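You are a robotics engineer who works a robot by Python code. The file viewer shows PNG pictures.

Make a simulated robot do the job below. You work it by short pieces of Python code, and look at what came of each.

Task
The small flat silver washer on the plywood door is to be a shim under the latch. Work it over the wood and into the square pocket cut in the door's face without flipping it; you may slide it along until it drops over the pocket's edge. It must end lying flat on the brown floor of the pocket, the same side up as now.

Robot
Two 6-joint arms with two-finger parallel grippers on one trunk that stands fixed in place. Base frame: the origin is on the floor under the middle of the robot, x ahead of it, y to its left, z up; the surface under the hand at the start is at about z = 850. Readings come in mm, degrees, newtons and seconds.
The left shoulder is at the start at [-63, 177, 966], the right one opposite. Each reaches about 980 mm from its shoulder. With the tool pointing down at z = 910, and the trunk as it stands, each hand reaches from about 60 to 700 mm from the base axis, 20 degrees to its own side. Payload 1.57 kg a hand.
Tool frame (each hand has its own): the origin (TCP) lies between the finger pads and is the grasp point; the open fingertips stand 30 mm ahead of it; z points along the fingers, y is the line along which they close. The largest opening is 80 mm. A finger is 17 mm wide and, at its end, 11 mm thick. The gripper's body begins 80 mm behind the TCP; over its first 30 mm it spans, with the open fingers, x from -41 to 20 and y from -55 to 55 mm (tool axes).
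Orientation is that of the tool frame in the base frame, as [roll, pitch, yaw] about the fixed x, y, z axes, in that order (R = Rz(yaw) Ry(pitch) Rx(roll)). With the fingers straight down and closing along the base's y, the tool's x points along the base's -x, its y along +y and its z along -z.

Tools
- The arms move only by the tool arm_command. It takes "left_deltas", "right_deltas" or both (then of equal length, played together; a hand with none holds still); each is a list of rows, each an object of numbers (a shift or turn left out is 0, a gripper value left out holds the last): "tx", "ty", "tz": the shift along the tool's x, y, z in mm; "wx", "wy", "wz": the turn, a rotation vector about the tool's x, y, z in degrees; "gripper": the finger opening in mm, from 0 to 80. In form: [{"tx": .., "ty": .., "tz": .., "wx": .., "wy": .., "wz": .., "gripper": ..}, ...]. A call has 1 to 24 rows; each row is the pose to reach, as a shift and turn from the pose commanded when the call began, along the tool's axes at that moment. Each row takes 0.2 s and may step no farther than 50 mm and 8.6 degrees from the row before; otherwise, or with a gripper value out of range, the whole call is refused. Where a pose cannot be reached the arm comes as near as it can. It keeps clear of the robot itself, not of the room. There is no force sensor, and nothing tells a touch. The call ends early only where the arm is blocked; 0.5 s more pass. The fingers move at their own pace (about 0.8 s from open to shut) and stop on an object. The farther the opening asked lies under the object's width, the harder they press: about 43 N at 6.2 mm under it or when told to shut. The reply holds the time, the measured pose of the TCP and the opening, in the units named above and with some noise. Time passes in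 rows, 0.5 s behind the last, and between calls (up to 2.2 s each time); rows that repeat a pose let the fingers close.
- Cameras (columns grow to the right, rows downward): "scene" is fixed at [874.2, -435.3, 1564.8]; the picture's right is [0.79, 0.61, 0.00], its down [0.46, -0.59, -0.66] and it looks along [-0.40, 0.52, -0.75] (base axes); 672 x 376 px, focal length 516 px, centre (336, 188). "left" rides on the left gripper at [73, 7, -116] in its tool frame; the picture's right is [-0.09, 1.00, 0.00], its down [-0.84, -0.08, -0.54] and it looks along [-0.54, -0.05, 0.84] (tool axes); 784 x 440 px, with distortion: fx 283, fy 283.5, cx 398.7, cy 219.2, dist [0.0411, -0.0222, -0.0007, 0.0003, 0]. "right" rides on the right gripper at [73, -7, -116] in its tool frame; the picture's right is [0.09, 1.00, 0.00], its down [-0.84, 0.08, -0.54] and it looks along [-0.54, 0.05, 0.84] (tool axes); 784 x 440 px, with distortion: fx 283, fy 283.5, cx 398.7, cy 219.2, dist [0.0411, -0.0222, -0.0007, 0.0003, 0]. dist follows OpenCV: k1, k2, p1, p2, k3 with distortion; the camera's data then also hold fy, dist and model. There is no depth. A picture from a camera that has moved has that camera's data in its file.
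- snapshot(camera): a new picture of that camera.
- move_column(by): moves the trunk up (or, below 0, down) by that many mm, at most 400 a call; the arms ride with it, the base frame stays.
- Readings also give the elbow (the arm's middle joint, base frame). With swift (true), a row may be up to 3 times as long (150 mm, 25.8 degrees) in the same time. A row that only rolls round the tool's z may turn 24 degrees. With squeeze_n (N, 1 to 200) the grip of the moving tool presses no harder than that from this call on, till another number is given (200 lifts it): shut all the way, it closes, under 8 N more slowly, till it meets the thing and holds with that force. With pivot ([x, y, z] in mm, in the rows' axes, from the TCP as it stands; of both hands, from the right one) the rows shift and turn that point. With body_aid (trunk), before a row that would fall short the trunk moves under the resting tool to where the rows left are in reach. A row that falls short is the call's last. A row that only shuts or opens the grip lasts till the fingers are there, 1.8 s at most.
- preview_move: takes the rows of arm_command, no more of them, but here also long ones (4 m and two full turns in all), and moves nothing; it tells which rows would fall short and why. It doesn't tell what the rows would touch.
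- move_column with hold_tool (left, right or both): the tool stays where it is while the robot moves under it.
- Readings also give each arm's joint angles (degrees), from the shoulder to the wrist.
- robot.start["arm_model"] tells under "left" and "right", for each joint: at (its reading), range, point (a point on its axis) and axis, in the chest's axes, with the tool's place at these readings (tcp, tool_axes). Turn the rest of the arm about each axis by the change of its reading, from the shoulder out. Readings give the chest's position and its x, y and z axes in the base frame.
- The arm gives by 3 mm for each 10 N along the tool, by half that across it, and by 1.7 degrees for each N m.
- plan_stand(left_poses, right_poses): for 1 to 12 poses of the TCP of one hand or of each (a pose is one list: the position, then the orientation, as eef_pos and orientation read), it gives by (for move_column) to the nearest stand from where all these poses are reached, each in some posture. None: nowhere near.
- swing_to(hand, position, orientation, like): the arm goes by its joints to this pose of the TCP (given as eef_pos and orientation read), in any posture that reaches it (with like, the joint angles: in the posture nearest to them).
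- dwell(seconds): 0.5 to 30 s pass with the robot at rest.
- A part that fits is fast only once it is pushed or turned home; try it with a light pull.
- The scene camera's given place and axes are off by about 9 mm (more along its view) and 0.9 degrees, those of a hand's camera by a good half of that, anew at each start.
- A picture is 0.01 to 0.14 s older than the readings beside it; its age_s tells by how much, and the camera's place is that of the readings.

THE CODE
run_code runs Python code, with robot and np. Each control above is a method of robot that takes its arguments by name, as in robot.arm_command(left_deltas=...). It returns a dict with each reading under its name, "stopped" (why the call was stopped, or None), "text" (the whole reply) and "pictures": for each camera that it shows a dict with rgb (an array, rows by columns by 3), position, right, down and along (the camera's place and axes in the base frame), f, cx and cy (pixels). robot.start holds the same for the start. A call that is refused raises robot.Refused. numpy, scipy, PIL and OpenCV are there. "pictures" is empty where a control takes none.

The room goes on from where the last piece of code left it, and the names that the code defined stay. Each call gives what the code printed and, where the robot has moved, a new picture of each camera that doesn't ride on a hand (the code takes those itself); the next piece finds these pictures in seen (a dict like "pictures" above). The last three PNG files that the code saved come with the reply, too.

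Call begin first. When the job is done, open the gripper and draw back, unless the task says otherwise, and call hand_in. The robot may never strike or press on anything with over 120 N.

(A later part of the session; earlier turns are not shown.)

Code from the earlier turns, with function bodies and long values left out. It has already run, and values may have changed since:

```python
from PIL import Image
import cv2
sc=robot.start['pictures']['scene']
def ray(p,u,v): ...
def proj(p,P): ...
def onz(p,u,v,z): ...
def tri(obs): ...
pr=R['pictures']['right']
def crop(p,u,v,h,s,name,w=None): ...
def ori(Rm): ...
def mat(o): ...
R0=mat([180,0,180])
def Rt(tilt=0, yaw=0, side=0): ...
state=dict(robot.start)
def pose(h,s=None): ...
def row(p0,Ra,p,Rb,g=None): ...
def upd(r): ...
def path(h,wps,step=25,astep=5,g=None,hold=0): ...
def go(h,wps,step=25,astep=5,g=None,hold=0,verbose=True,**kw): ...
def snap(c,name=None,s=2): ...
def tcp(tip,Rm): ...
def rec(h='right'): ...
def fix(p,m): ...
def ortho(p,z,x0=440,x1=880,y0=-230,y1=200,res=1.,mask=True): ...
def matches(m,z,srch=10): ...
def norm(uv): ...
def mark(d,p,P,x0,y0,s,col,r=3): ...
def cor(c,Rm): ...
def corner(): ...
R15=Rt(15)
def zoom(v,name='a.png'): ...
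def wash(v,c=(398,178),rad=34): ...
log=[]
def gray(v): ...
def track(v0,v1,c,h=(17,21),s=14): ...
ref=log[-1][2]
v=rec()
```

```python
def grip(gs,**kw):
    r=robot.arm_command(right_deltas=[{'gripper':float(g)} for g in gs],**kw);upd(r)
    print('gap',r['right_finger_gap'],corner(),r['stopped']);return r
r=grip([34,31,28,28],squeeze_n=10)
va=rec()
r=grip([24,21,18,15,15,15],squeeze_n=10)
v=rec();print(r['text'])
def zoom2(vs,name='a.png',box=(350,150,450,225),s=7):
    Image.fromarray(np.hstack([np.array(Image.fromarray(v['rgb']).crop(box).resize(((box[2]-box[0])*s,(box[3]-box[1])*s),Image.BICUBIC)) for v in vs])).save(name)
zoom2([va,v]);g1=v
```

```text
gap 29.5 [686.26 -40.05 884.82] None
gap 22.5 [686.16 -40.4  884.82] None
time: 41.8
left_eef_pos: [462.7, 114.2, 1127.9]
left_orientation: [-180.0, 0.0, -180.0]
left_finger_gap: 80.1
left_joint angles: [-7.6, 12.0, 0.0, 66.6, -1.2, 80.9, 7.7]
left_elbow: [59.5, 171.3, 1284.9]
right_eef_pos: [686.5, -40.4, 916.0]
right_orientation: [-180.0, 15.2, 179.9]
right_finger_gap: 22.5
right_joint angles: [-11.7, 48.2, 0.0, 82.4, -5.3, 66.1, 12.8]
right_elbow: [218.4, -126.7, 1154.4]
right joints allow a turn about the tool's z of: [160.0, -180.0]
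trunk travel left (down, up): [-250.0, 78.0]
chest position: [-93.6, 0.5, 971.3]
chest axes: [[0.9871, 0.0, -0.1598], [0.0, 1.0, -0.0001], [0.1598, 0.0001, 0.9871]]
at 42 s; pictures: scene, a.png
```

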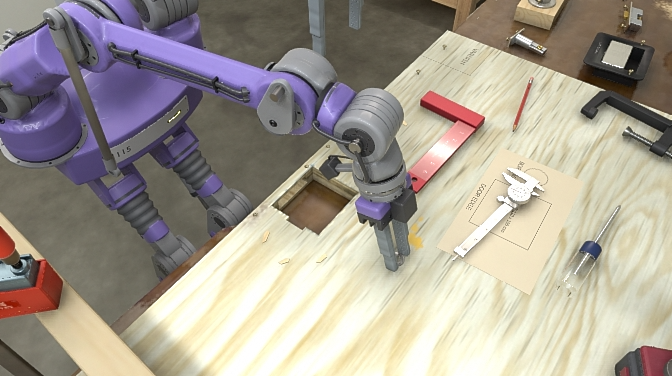

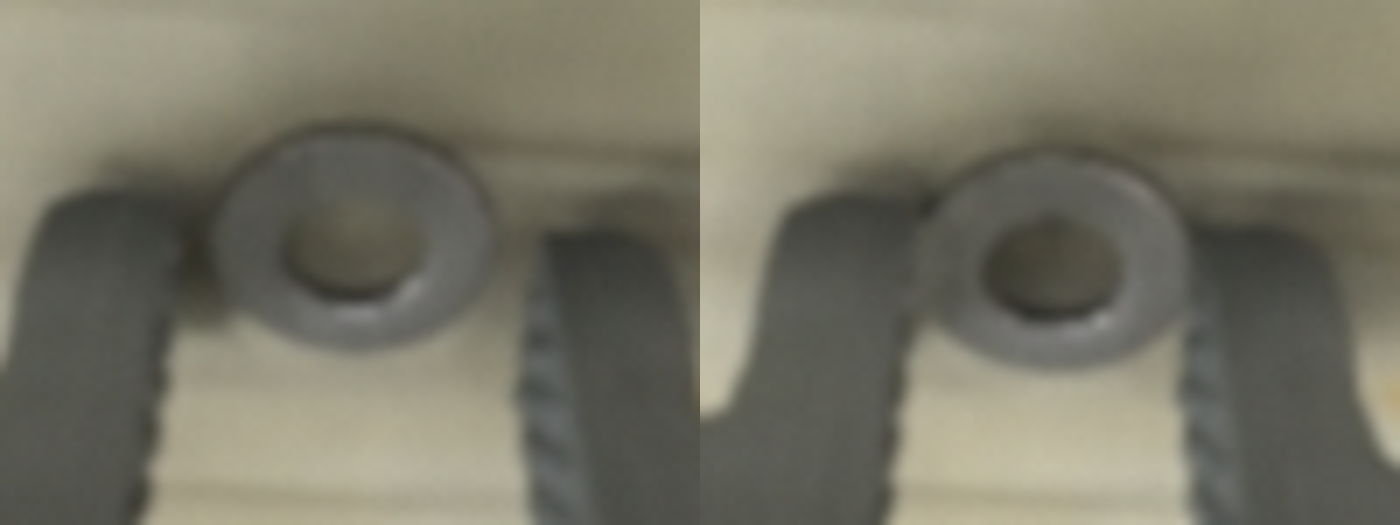

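```python
r=go('right',[(cor([684,-40.3,885.2],R15),R15),(cor([655,-33,885.2],R15),R15)],step=4,hold=1)
print(corner());va=rec();print(track(g1,va,(400,187),h=(15,17),s=8))
zoom2([g1,va])
```

```text
right t 43.9 meas [654.6 -33.  916.7] err [-0.85  0.    0.32] rot [-0.  -0.3 -0.1] gap 22.5
[654.32 -33.   885.52]
[0.04 0.13 0.98]
at 44 s; pictures: scene, a.png
```

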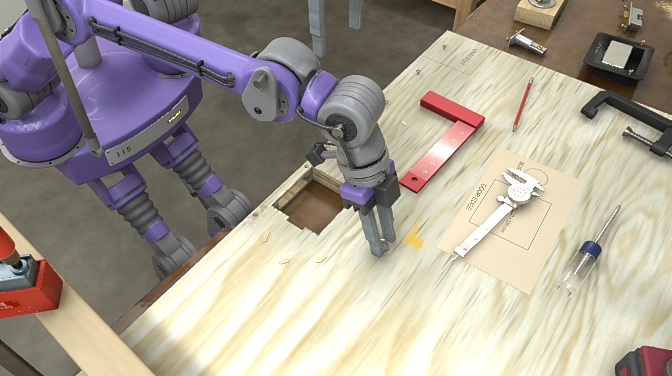

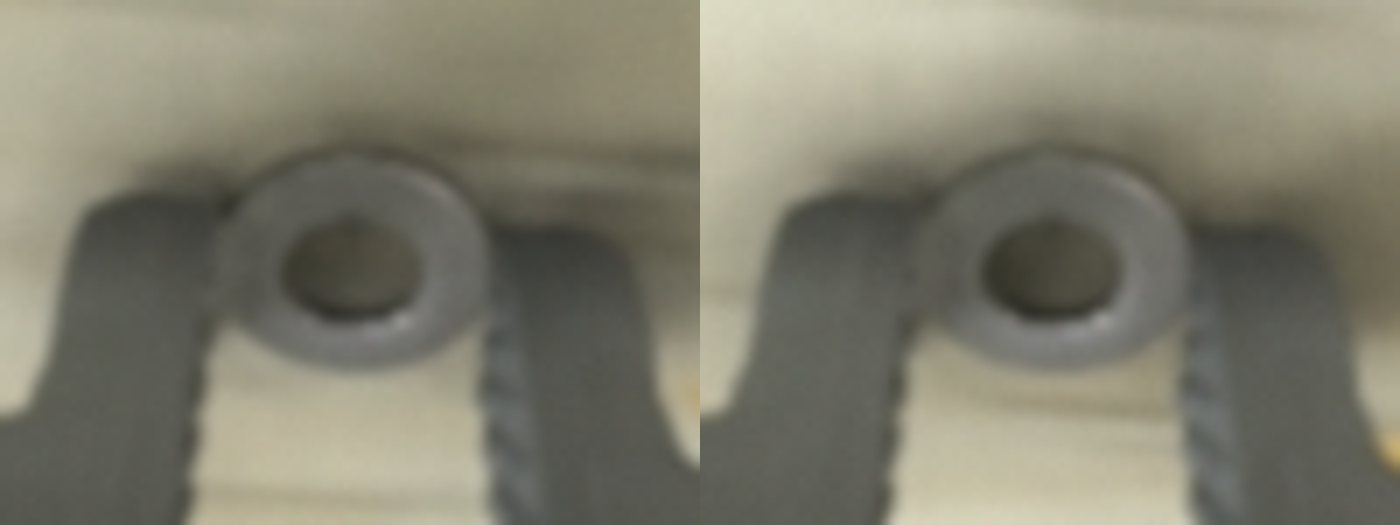

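```python
r=go('right',[(cor([620,-23,885.0],R15),R15)],step=4,hold=1)
print(corner());va=rec();print(track(g1,va,(400,187),h=(15,17),s=8))
r=grip([22,24,26,28,31,34,34,34])
vb=rec();print(track(g1,vb,(400,187),h=(15,15),s=8))
zoom2([va,vb])
```

```text
right t 46.3 meas [619.9 -23.  916.6] err [-0.55  0.    0.42] rot [-0.  -0.2 -0.1] gap 22.5
[619.56 -23.   885.42]
[-0.    0.05  0.98]
gap 34.0 [619.46 -22.8  885.52] None
[5.44 5.42 0.69]
at 49 s; pictures: scene, a.png
```

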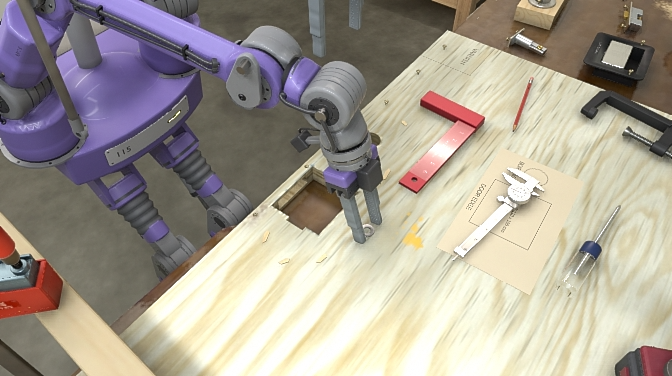

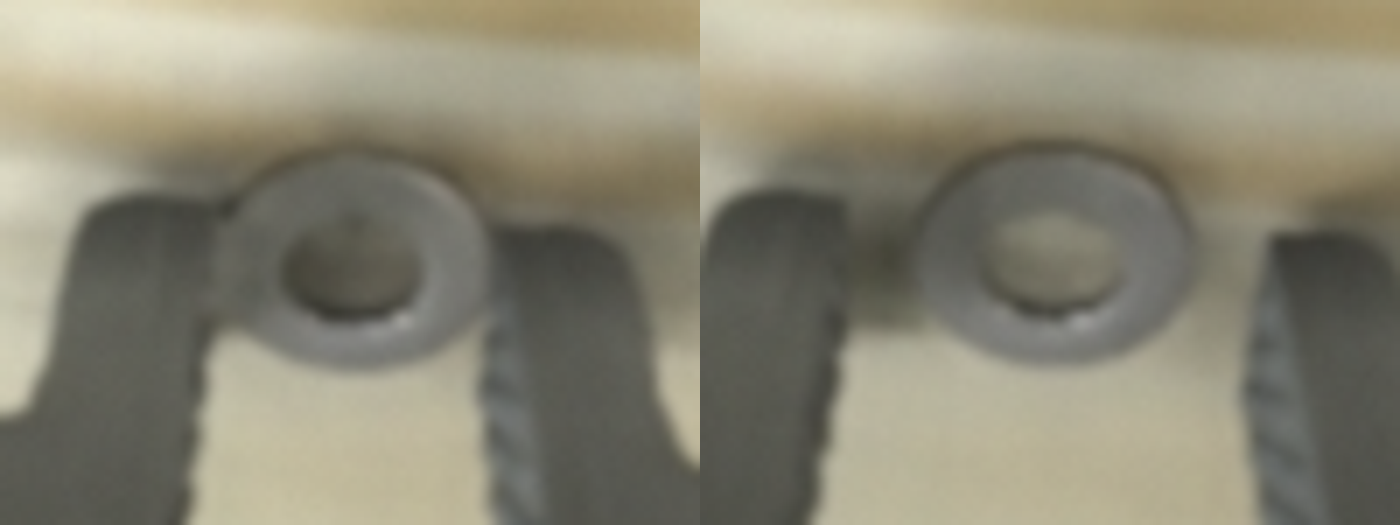

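```python
r=go('right',[(cor([620,-23,895],R15),R15),(tcp([623,-23,895],R0),R0)],step=4,astep=2.5,g=36,hold=1)
v=rec();va=v
for zz in (889,887,886,885,884,883):
    r=go('right',[(tcp([623.3,-23,zz],R0),R0)],step=3,hold=1,verbose=False)
    p,Rm=pose('right');tip=p+30*Rm[:,2]
    print(zz,tip,state['right_orientation'])
    if tip[2]-zz>1.4 and zz<887 or r['stopped']: break
vb=rec();zoom2([va,vb])
```

```text
right t 50.9 meas [622.8 -23.2 924.3] err [-0.2 -0.2 -0.7] rot [-0.1 -0.3 -0. ] gap 35.6
889 [623.46 -23.45 889.4 ] [-179.9, 0.3, -180.0]
887 [623.66 -24.35 885.9 ] [-179.9, 0.3, -180.0]
886 [623.66 -22.75 884.8 ] [-179.9, 0.3, -180.0]
885 [623.66 -22.75 884.9 ] [-179.9, 0.3, -180.0]
884 [623.66 -22.75 884.5 ] [-179.9, 0.3, -180.0]
883 [623.66 -22.8  884.4 ] [180.0, 0.3, -180.0]
at 55 s; pictures: scene, a.png
```

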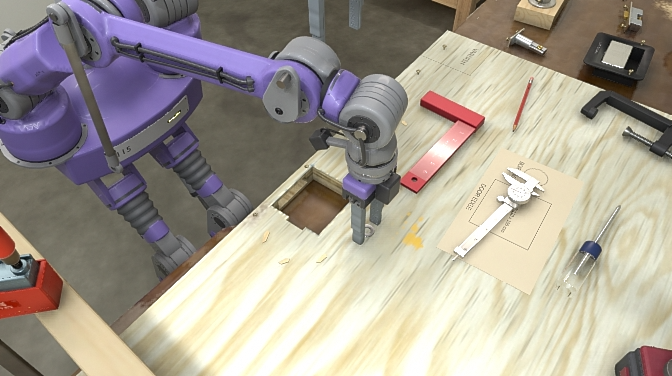

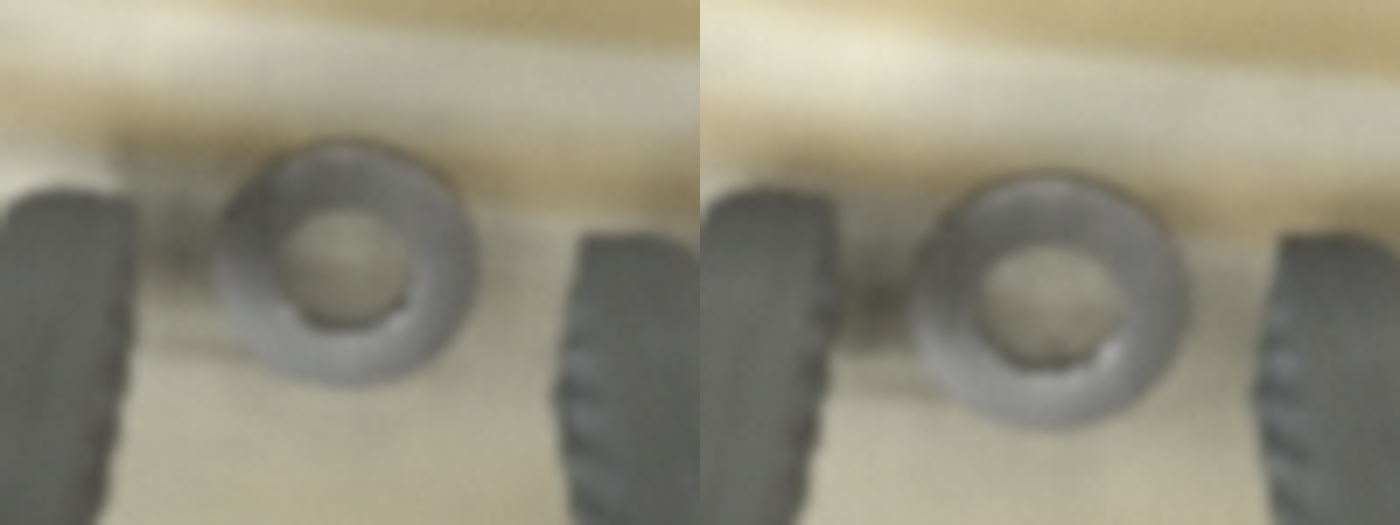

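```python
def tipnow():
    p,Rm=pose('right');return p+30*Rm[:,2]
r=go('right',[(tcp([623.3,-23,883.7],R0),R0)],hold=1);print(tipnow())
r=grip([32,29,27,27],squeeze_n=10)
r=grip([24,21,18,15,15,15],squeeze_n=10)
g2=rec();print(tipnow())
zoom2([vb,g2])
```

```text
right t 55.0 meas [623.5 -22.8 914.4] err [0.2 0.2 0.7] rot [ 0.  -0.3  0. ] gap 35.6
[623.66 -22.8  884.4 ]
gap 27.4 [614.76 -23.   884.36] None
gap 22.9 [614.5  -22.15 884.4 ] None
[623.   -22.15 884.4 ]
at 58 s; pictures: scene, a.png
```

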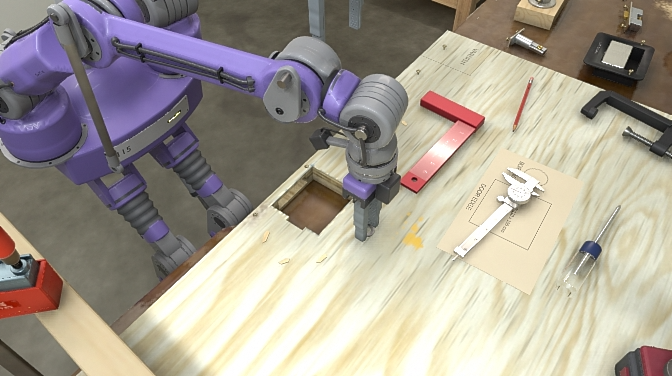

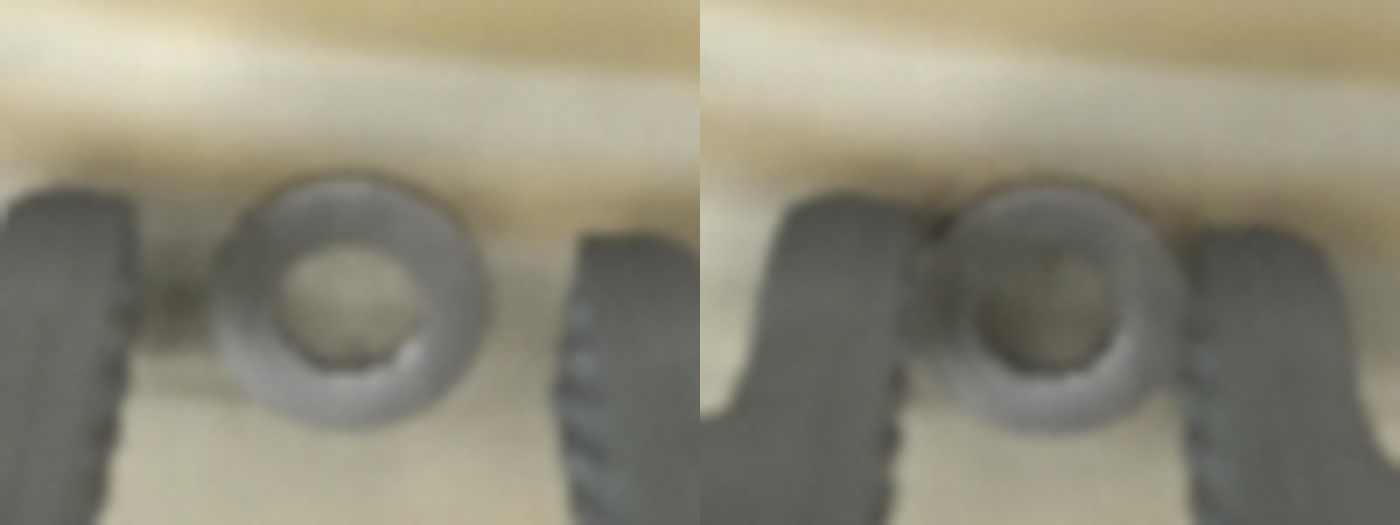

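```python
r=go('right',[(tcp([621,-22.8,884.6],R0),R0),(tcp([587,-20,884.6],R0),R0)],step=4,hold=1)
print(tipnow());va=rec();print(track(g2,va,(400,194),h=(17,17),s=6))
zoom2([g2,va])
Image.fromarray(va['rgb']).resize((1568,880),Image.BICUBIC).save('b.png')
```

```text
right t 60.0 meas [586.5 -21.9 914.9] err [-0.5 -1.9  0.3] rot [ 0.1 -0.1 -0.1] gap 22.9
[586.55 -21.85 884.9 ]
[-0.03  0.3   0.96]
at 60 s; pictures: scene, a.png, b.png
```

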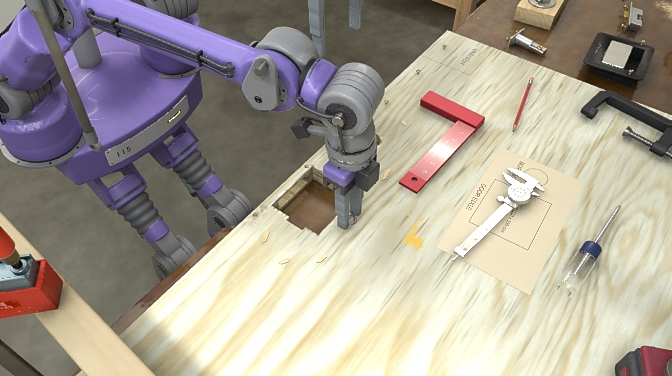

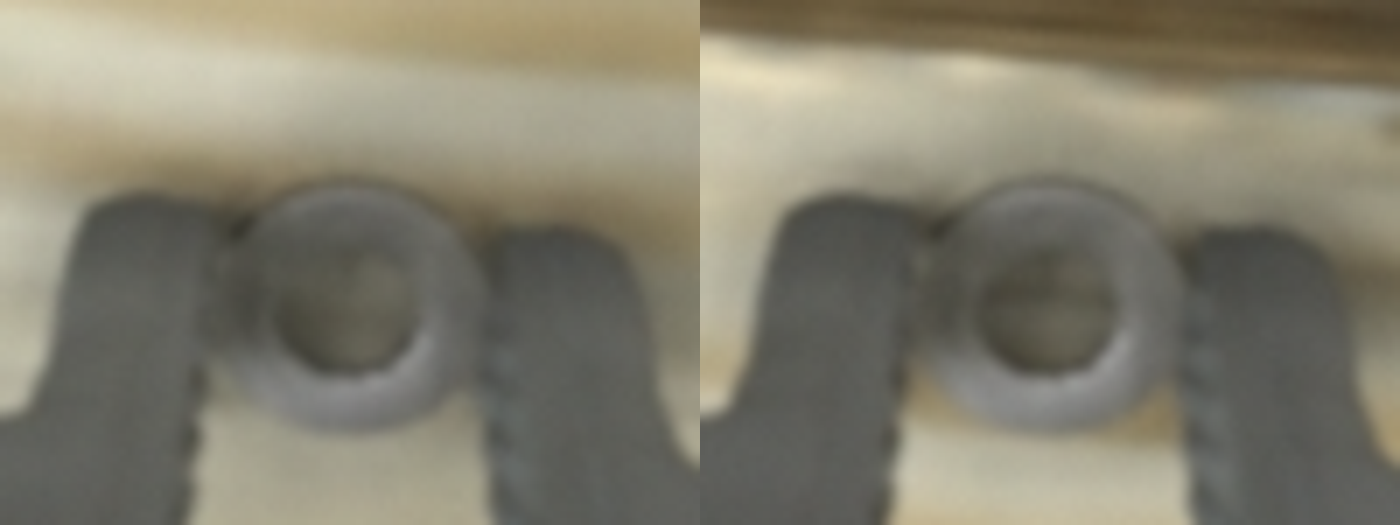

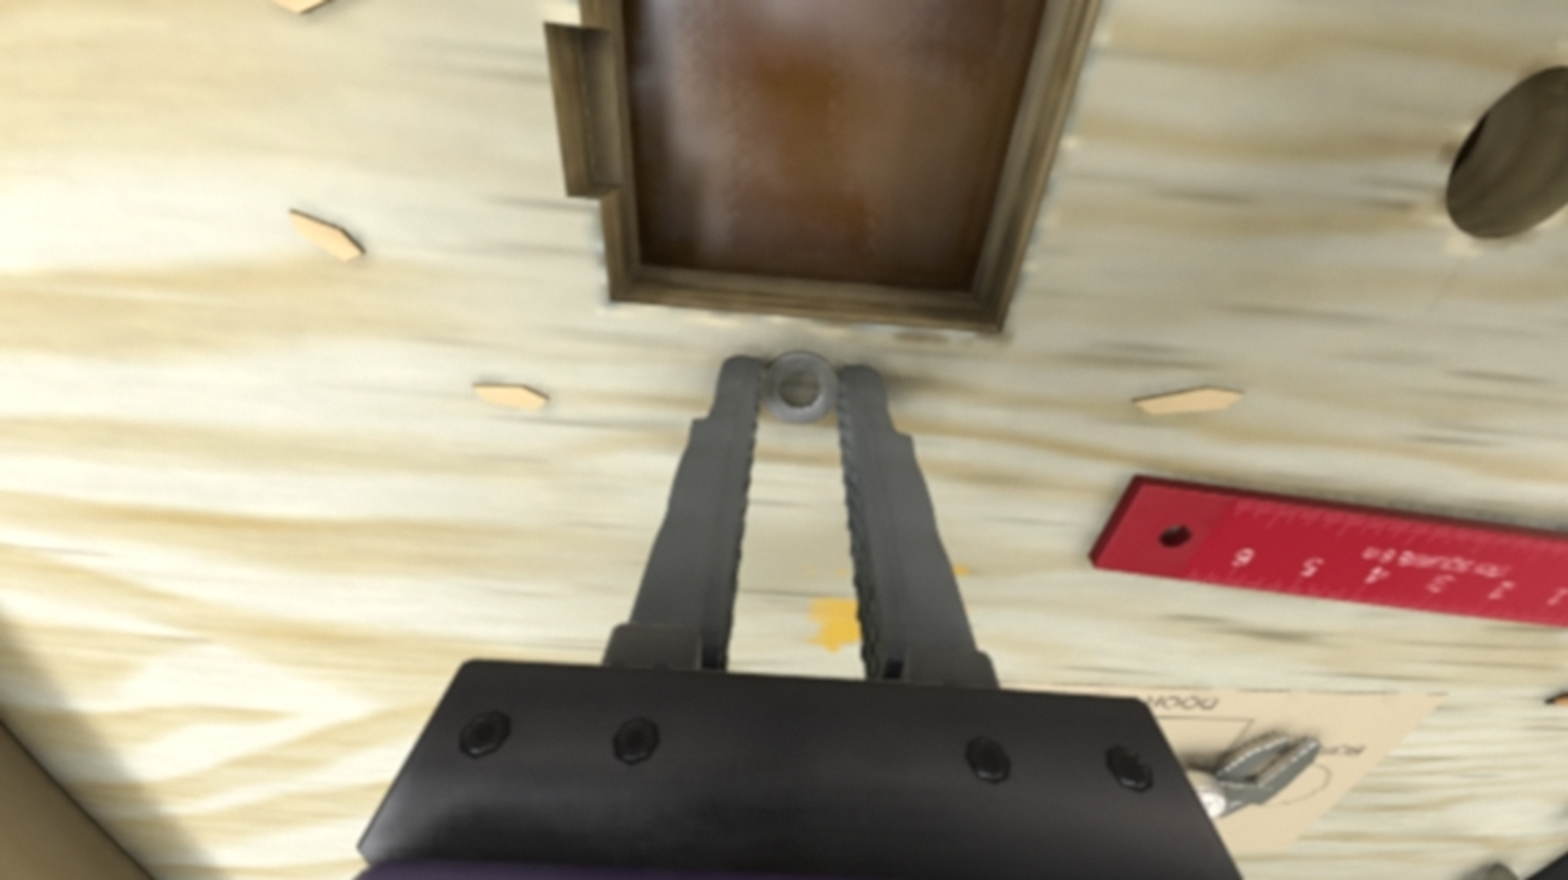

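```python
r=go('right',[(tcp([560,-20,884.8],R0),R0),(tcp([528,-19.5,884.8],R0),R0),(tcp([525,-19.5,880],R0),R0),(tcp([525,-19.5,857],R0),R0)],step=5,hold=1)
print(tipnow());vb=rec();print(track(g2,vb,(400,194),h=(17,17),s=6))
zoom2([va,vb])
Image.fromarray(vb['rgb']).resize((1568,880),Image.BICUBIC).save('b.png')
```

```text
right t 64.3 meas [524.8 -18.4 886.5] err [-0.2  1.1 -0.5] rot [-0.  -0.1  0. ] gap 22.9
[524.85 -18.4  856.5 ]
[ 1.18 -0.61  0.71]
at 64 s; pictures: scene, a.png, b.png
```

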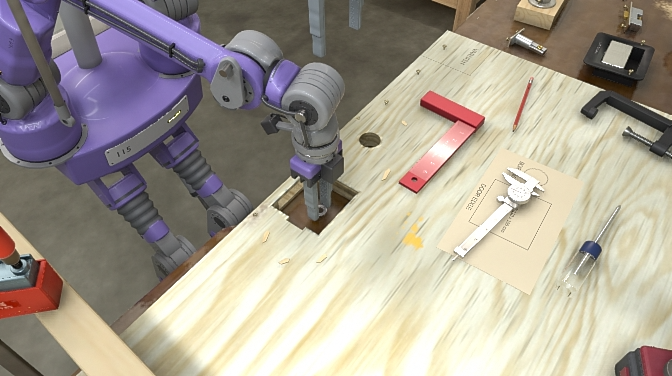

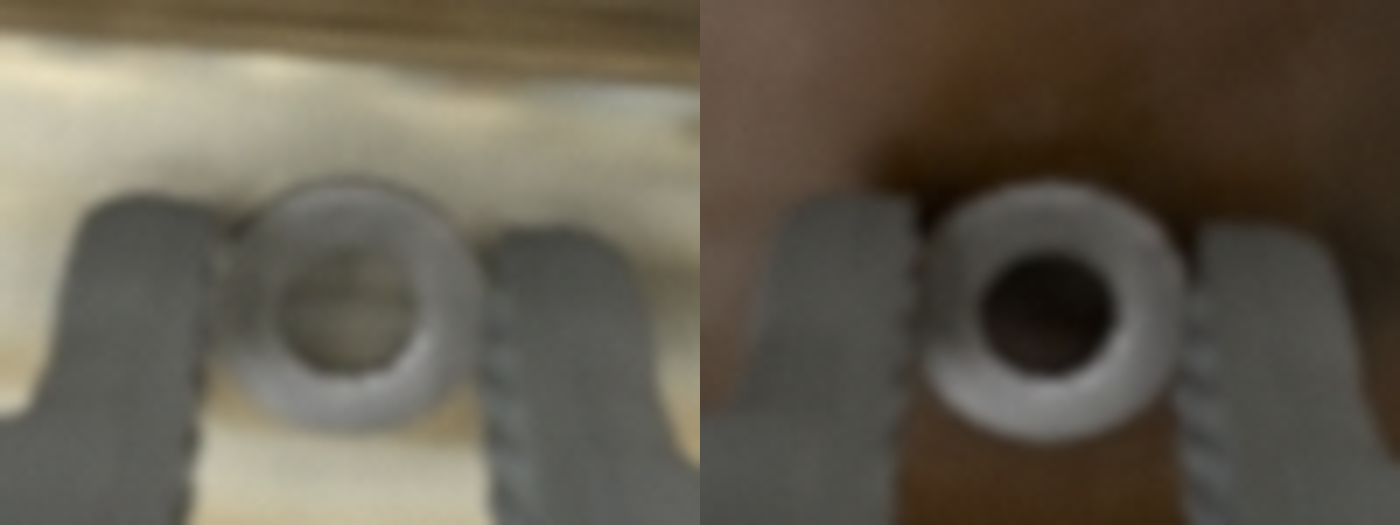

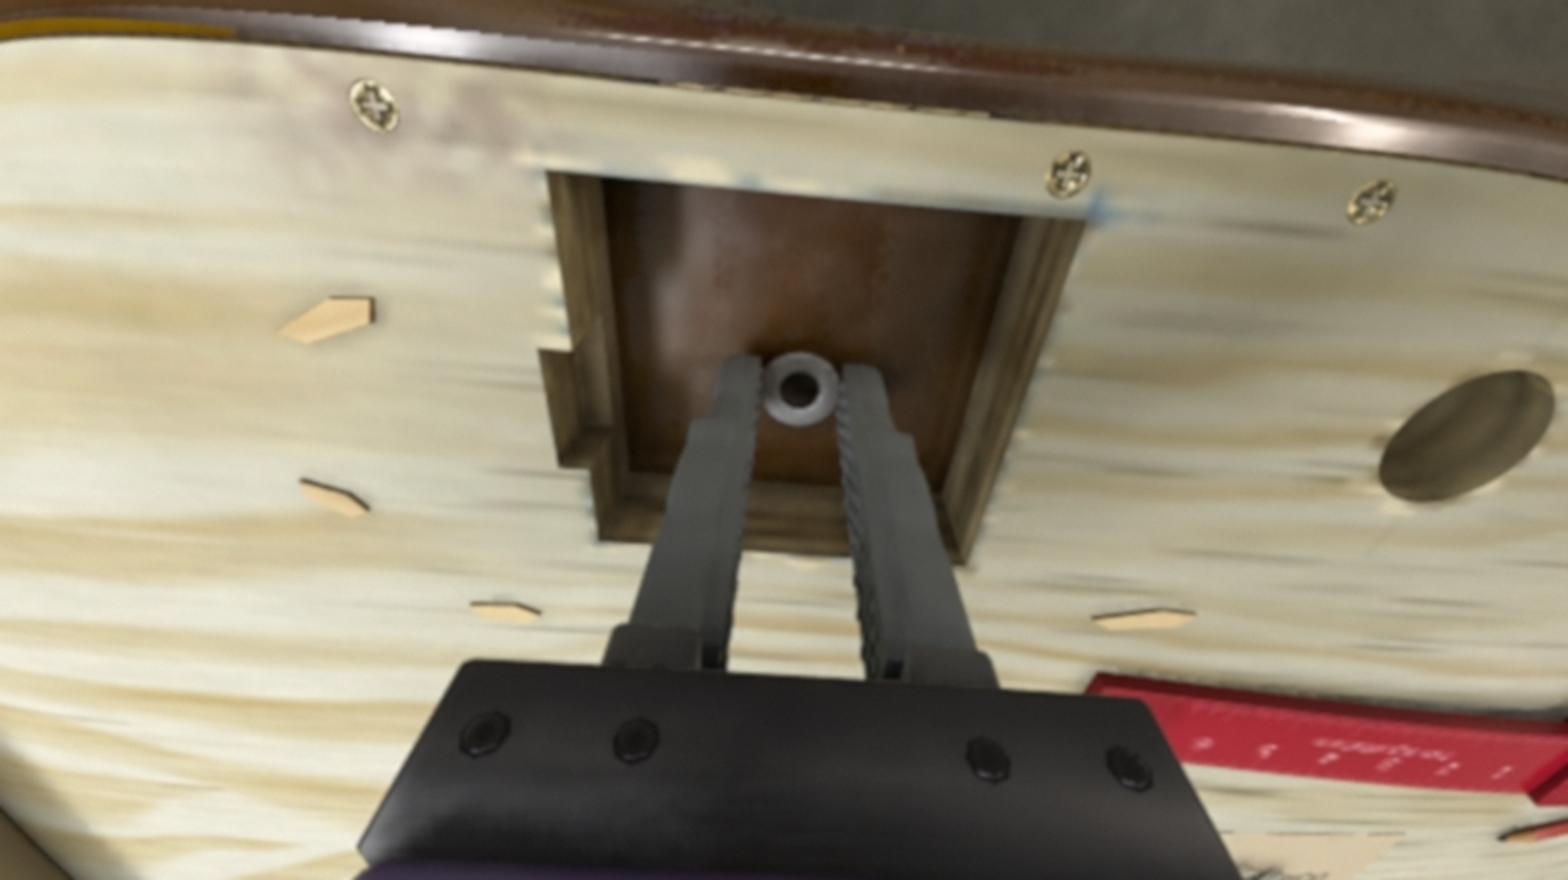

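```python
for zz in (854,852,850.5,849.5,848.5,847.5,846.5,845.5,844.5):
    r=go('right',[(tcp([525,-19.5,zz],R0),R0)],step=3,hold=1,verbose=False)
    tip=tipnow();print(zz,tip,state['right_finger_gap'])
    if tip[2]-zz>1.8 or r['stopped']: break
vc=rec();zoom2([vb,vc])
```

```text
854 [523.95 -19.3  853.1 ] 22.9
852 [524.45 -19.7  851.9 ] 22.9
850.5 [524.45 -19.3  851.2 ] 22.9
849.5 [524.6 -19.1 851. ] 22.9
848.5 [524.65 -19.1  851.  ] 22.9
at 67 s; pictures: scene, a.png
```

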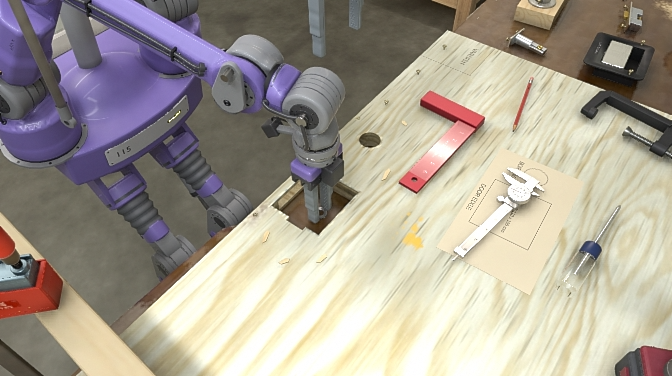

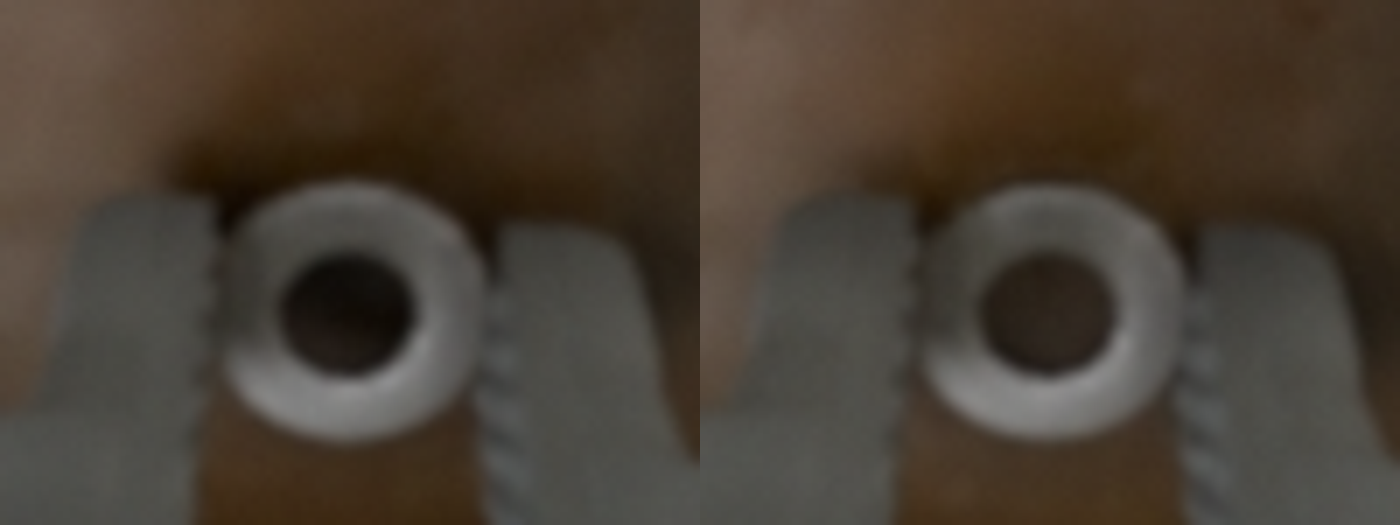

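```python
r=go('right',[(tcp([524.8,-19.3,850.8],R0),R0)],step=3,hold=1)
r=grip([22,24,26,28,31,34,38,38,38])
va=rec()
r=go('right',[(tcp([524.8,-19.3,862],R0),R0)],step=4)
r=go('right',[(tcp([524.8,-19.3,915],R0),R0)],step=12,hold=1)
vb=rec();zoom2([vc,va])
Image.fromarray(vb['rgb']).resize((1568,880),Image.BICUBIC).save('b.png')
```

```text
right t 67.4 meas [524.7 -19.1 881. ] err [-0.1  0.2  0.2] rot [-0.  -0.1  0. ] gap 22.9
gap 37.9 [516.25 -19.1  851.09] None
right t 71.2 meas [522.7 -18.7 892.6] err [-2.1  0.6  0.6] rot [-0.  -0.1  0. ] gap 37.9
right t 72.6 meas [523.9 -18.8 944.6] err [-0.9  0.5 -0.4] rot [-0.  -0.1  0. ] gap 37.9
at 73 s; pictures: scene, a.png, b.png
```

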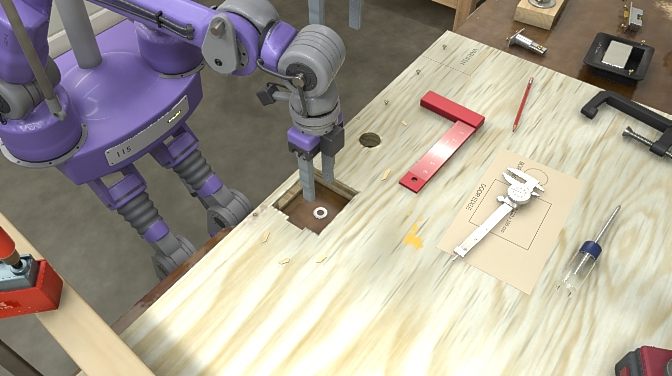

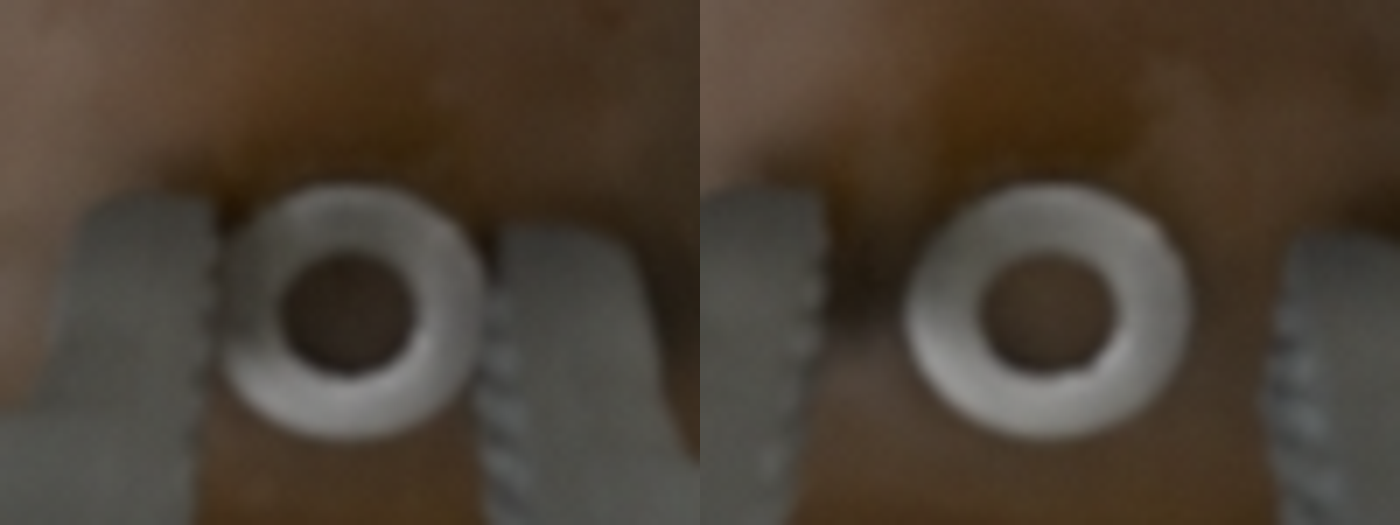

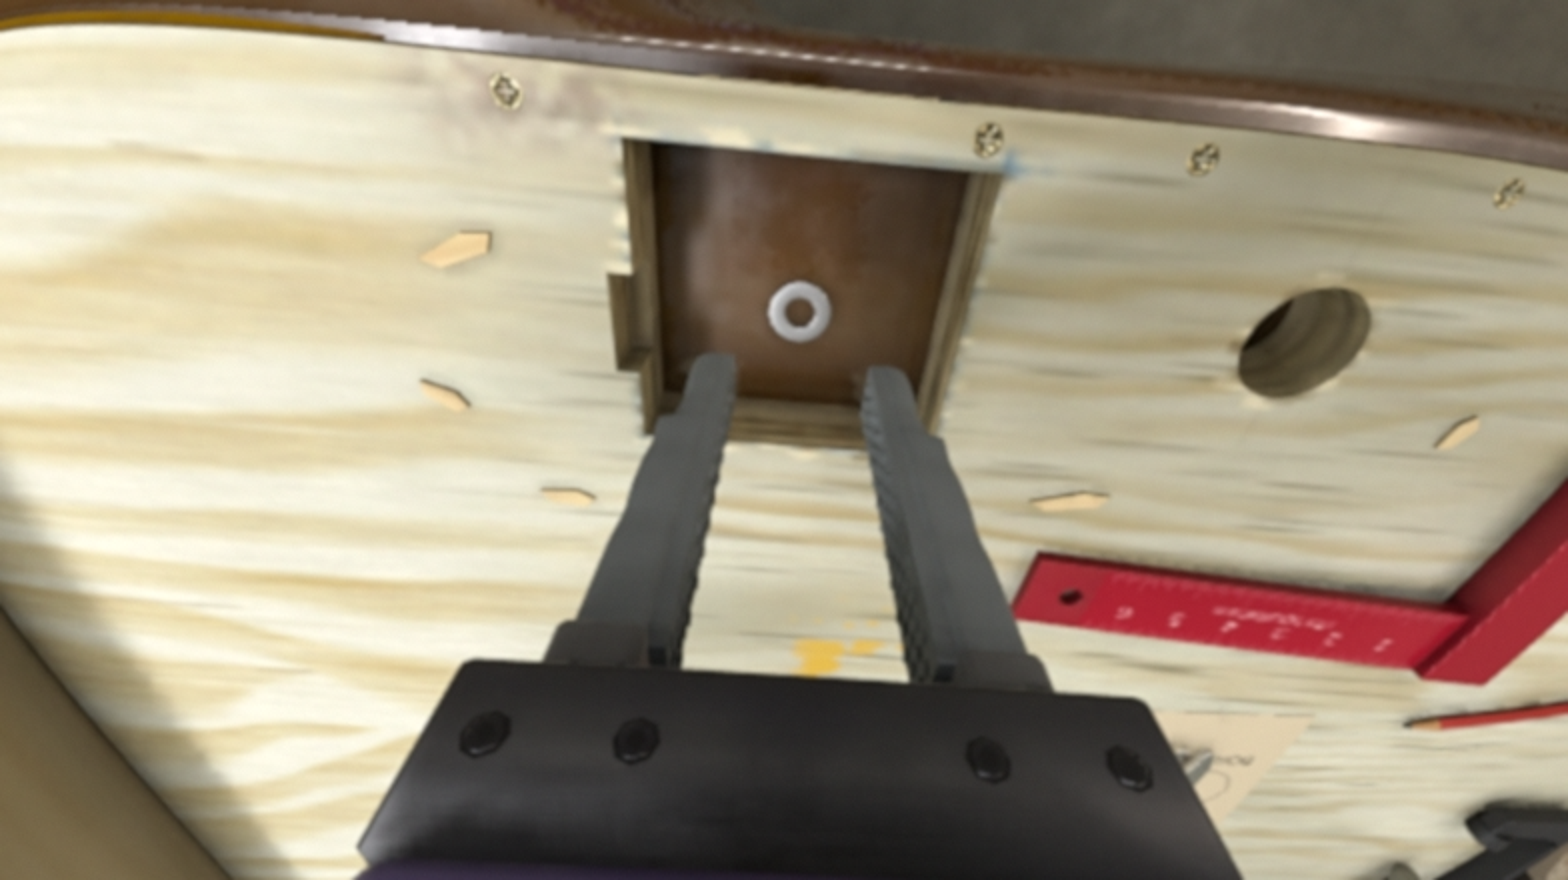

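```python
r=go('right',[([510,-50,1050],R0),([464,-195,1120],R0)],step=25,g=80,hold=1,squeeze_n=200)
robot.dwell(seconds=3)
e=snap('scene');vr=rec()
Image.fromarray(np.vstack([sc['rgb'],e['rgb']])).resize((1008,1128),Image.BICUBIC).save('a.png')
crop(e,316,203,50,8,'b.png')
Image.fromarray(np.vstack([pr['rgb'],vr['rgb']])).resize((1176,1320),Image.BICUBIC).save('c.png')
```

```text
right t 75.6 meas [ 463.2 -192.8 1120.1] err [-0.8  2.2  0.1] rot [-0.  -0.1  0. ] gap 79.8
at 79 s; pictures: scene, a.png, b.png, c.png
```

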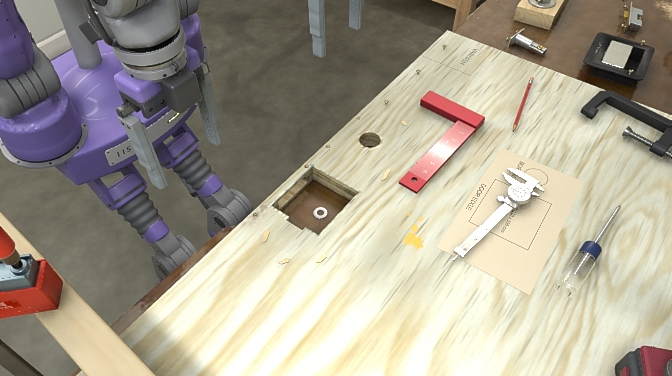

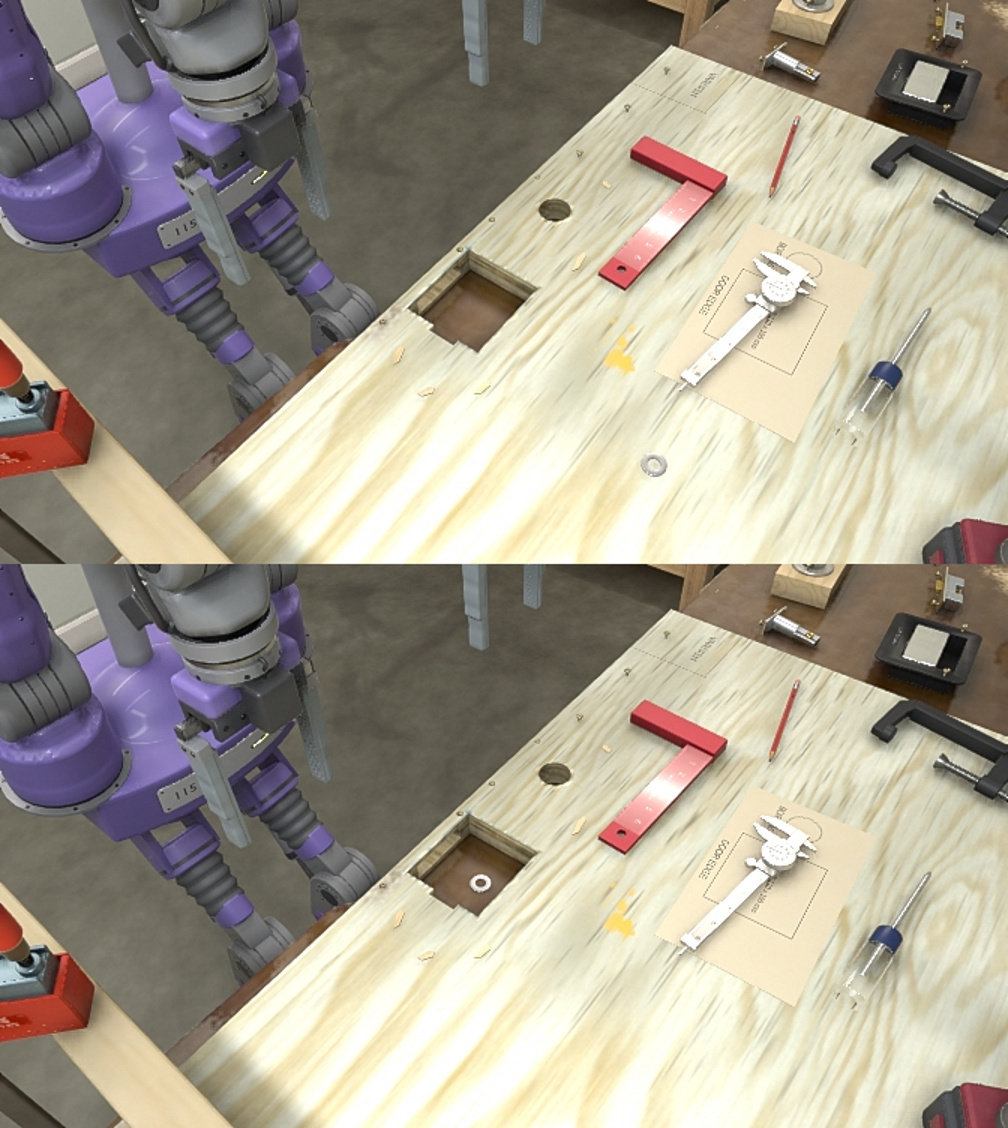

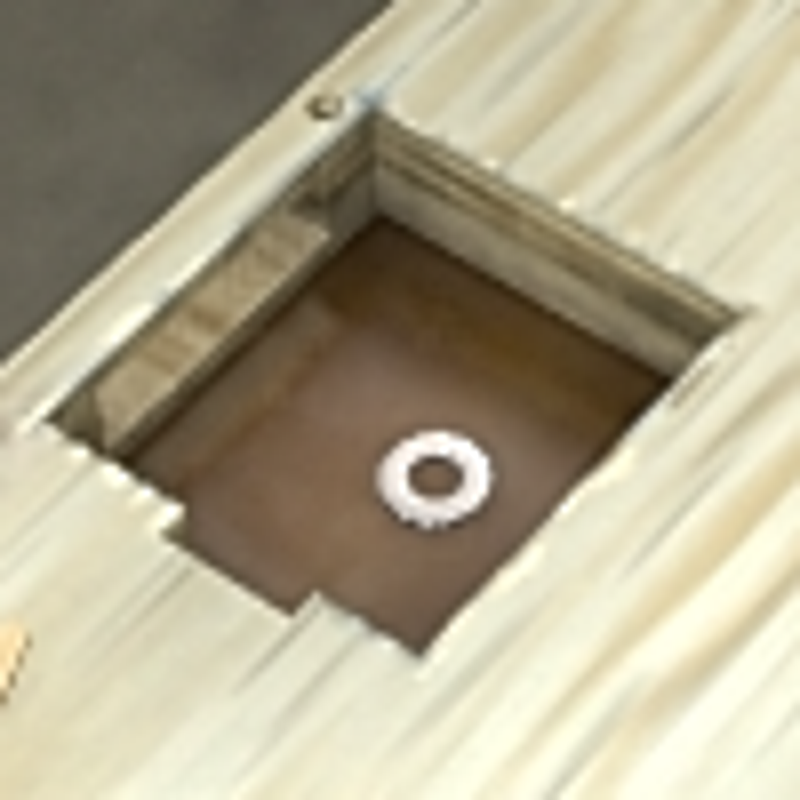

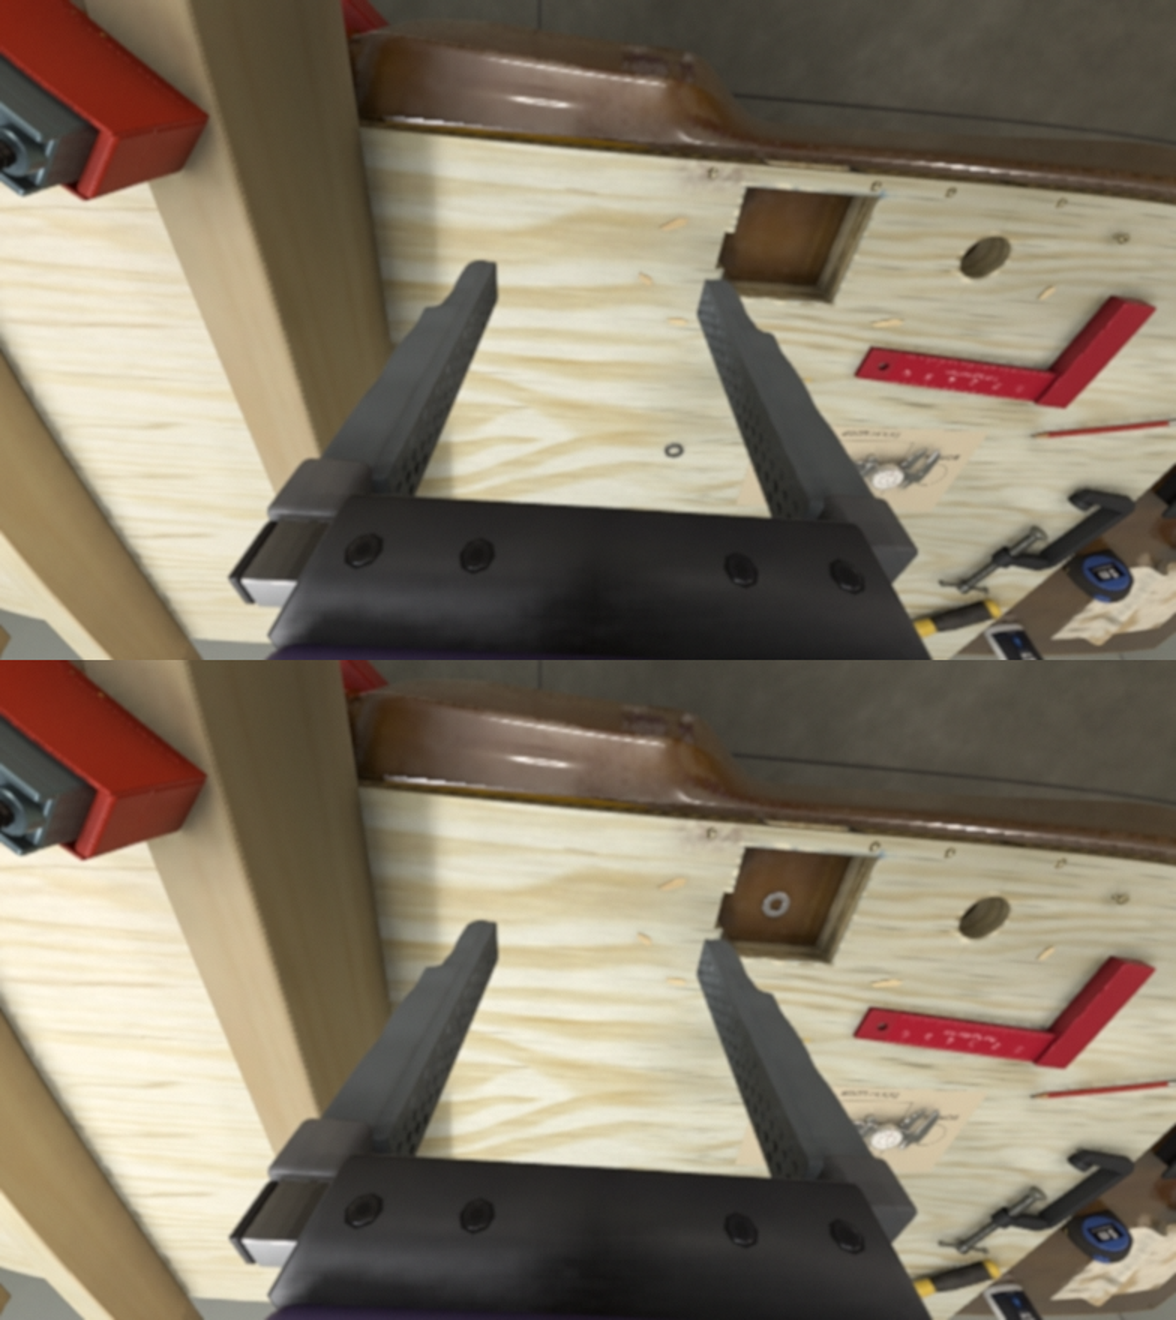

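Request:
hand_in()

```text
Handed in.
```

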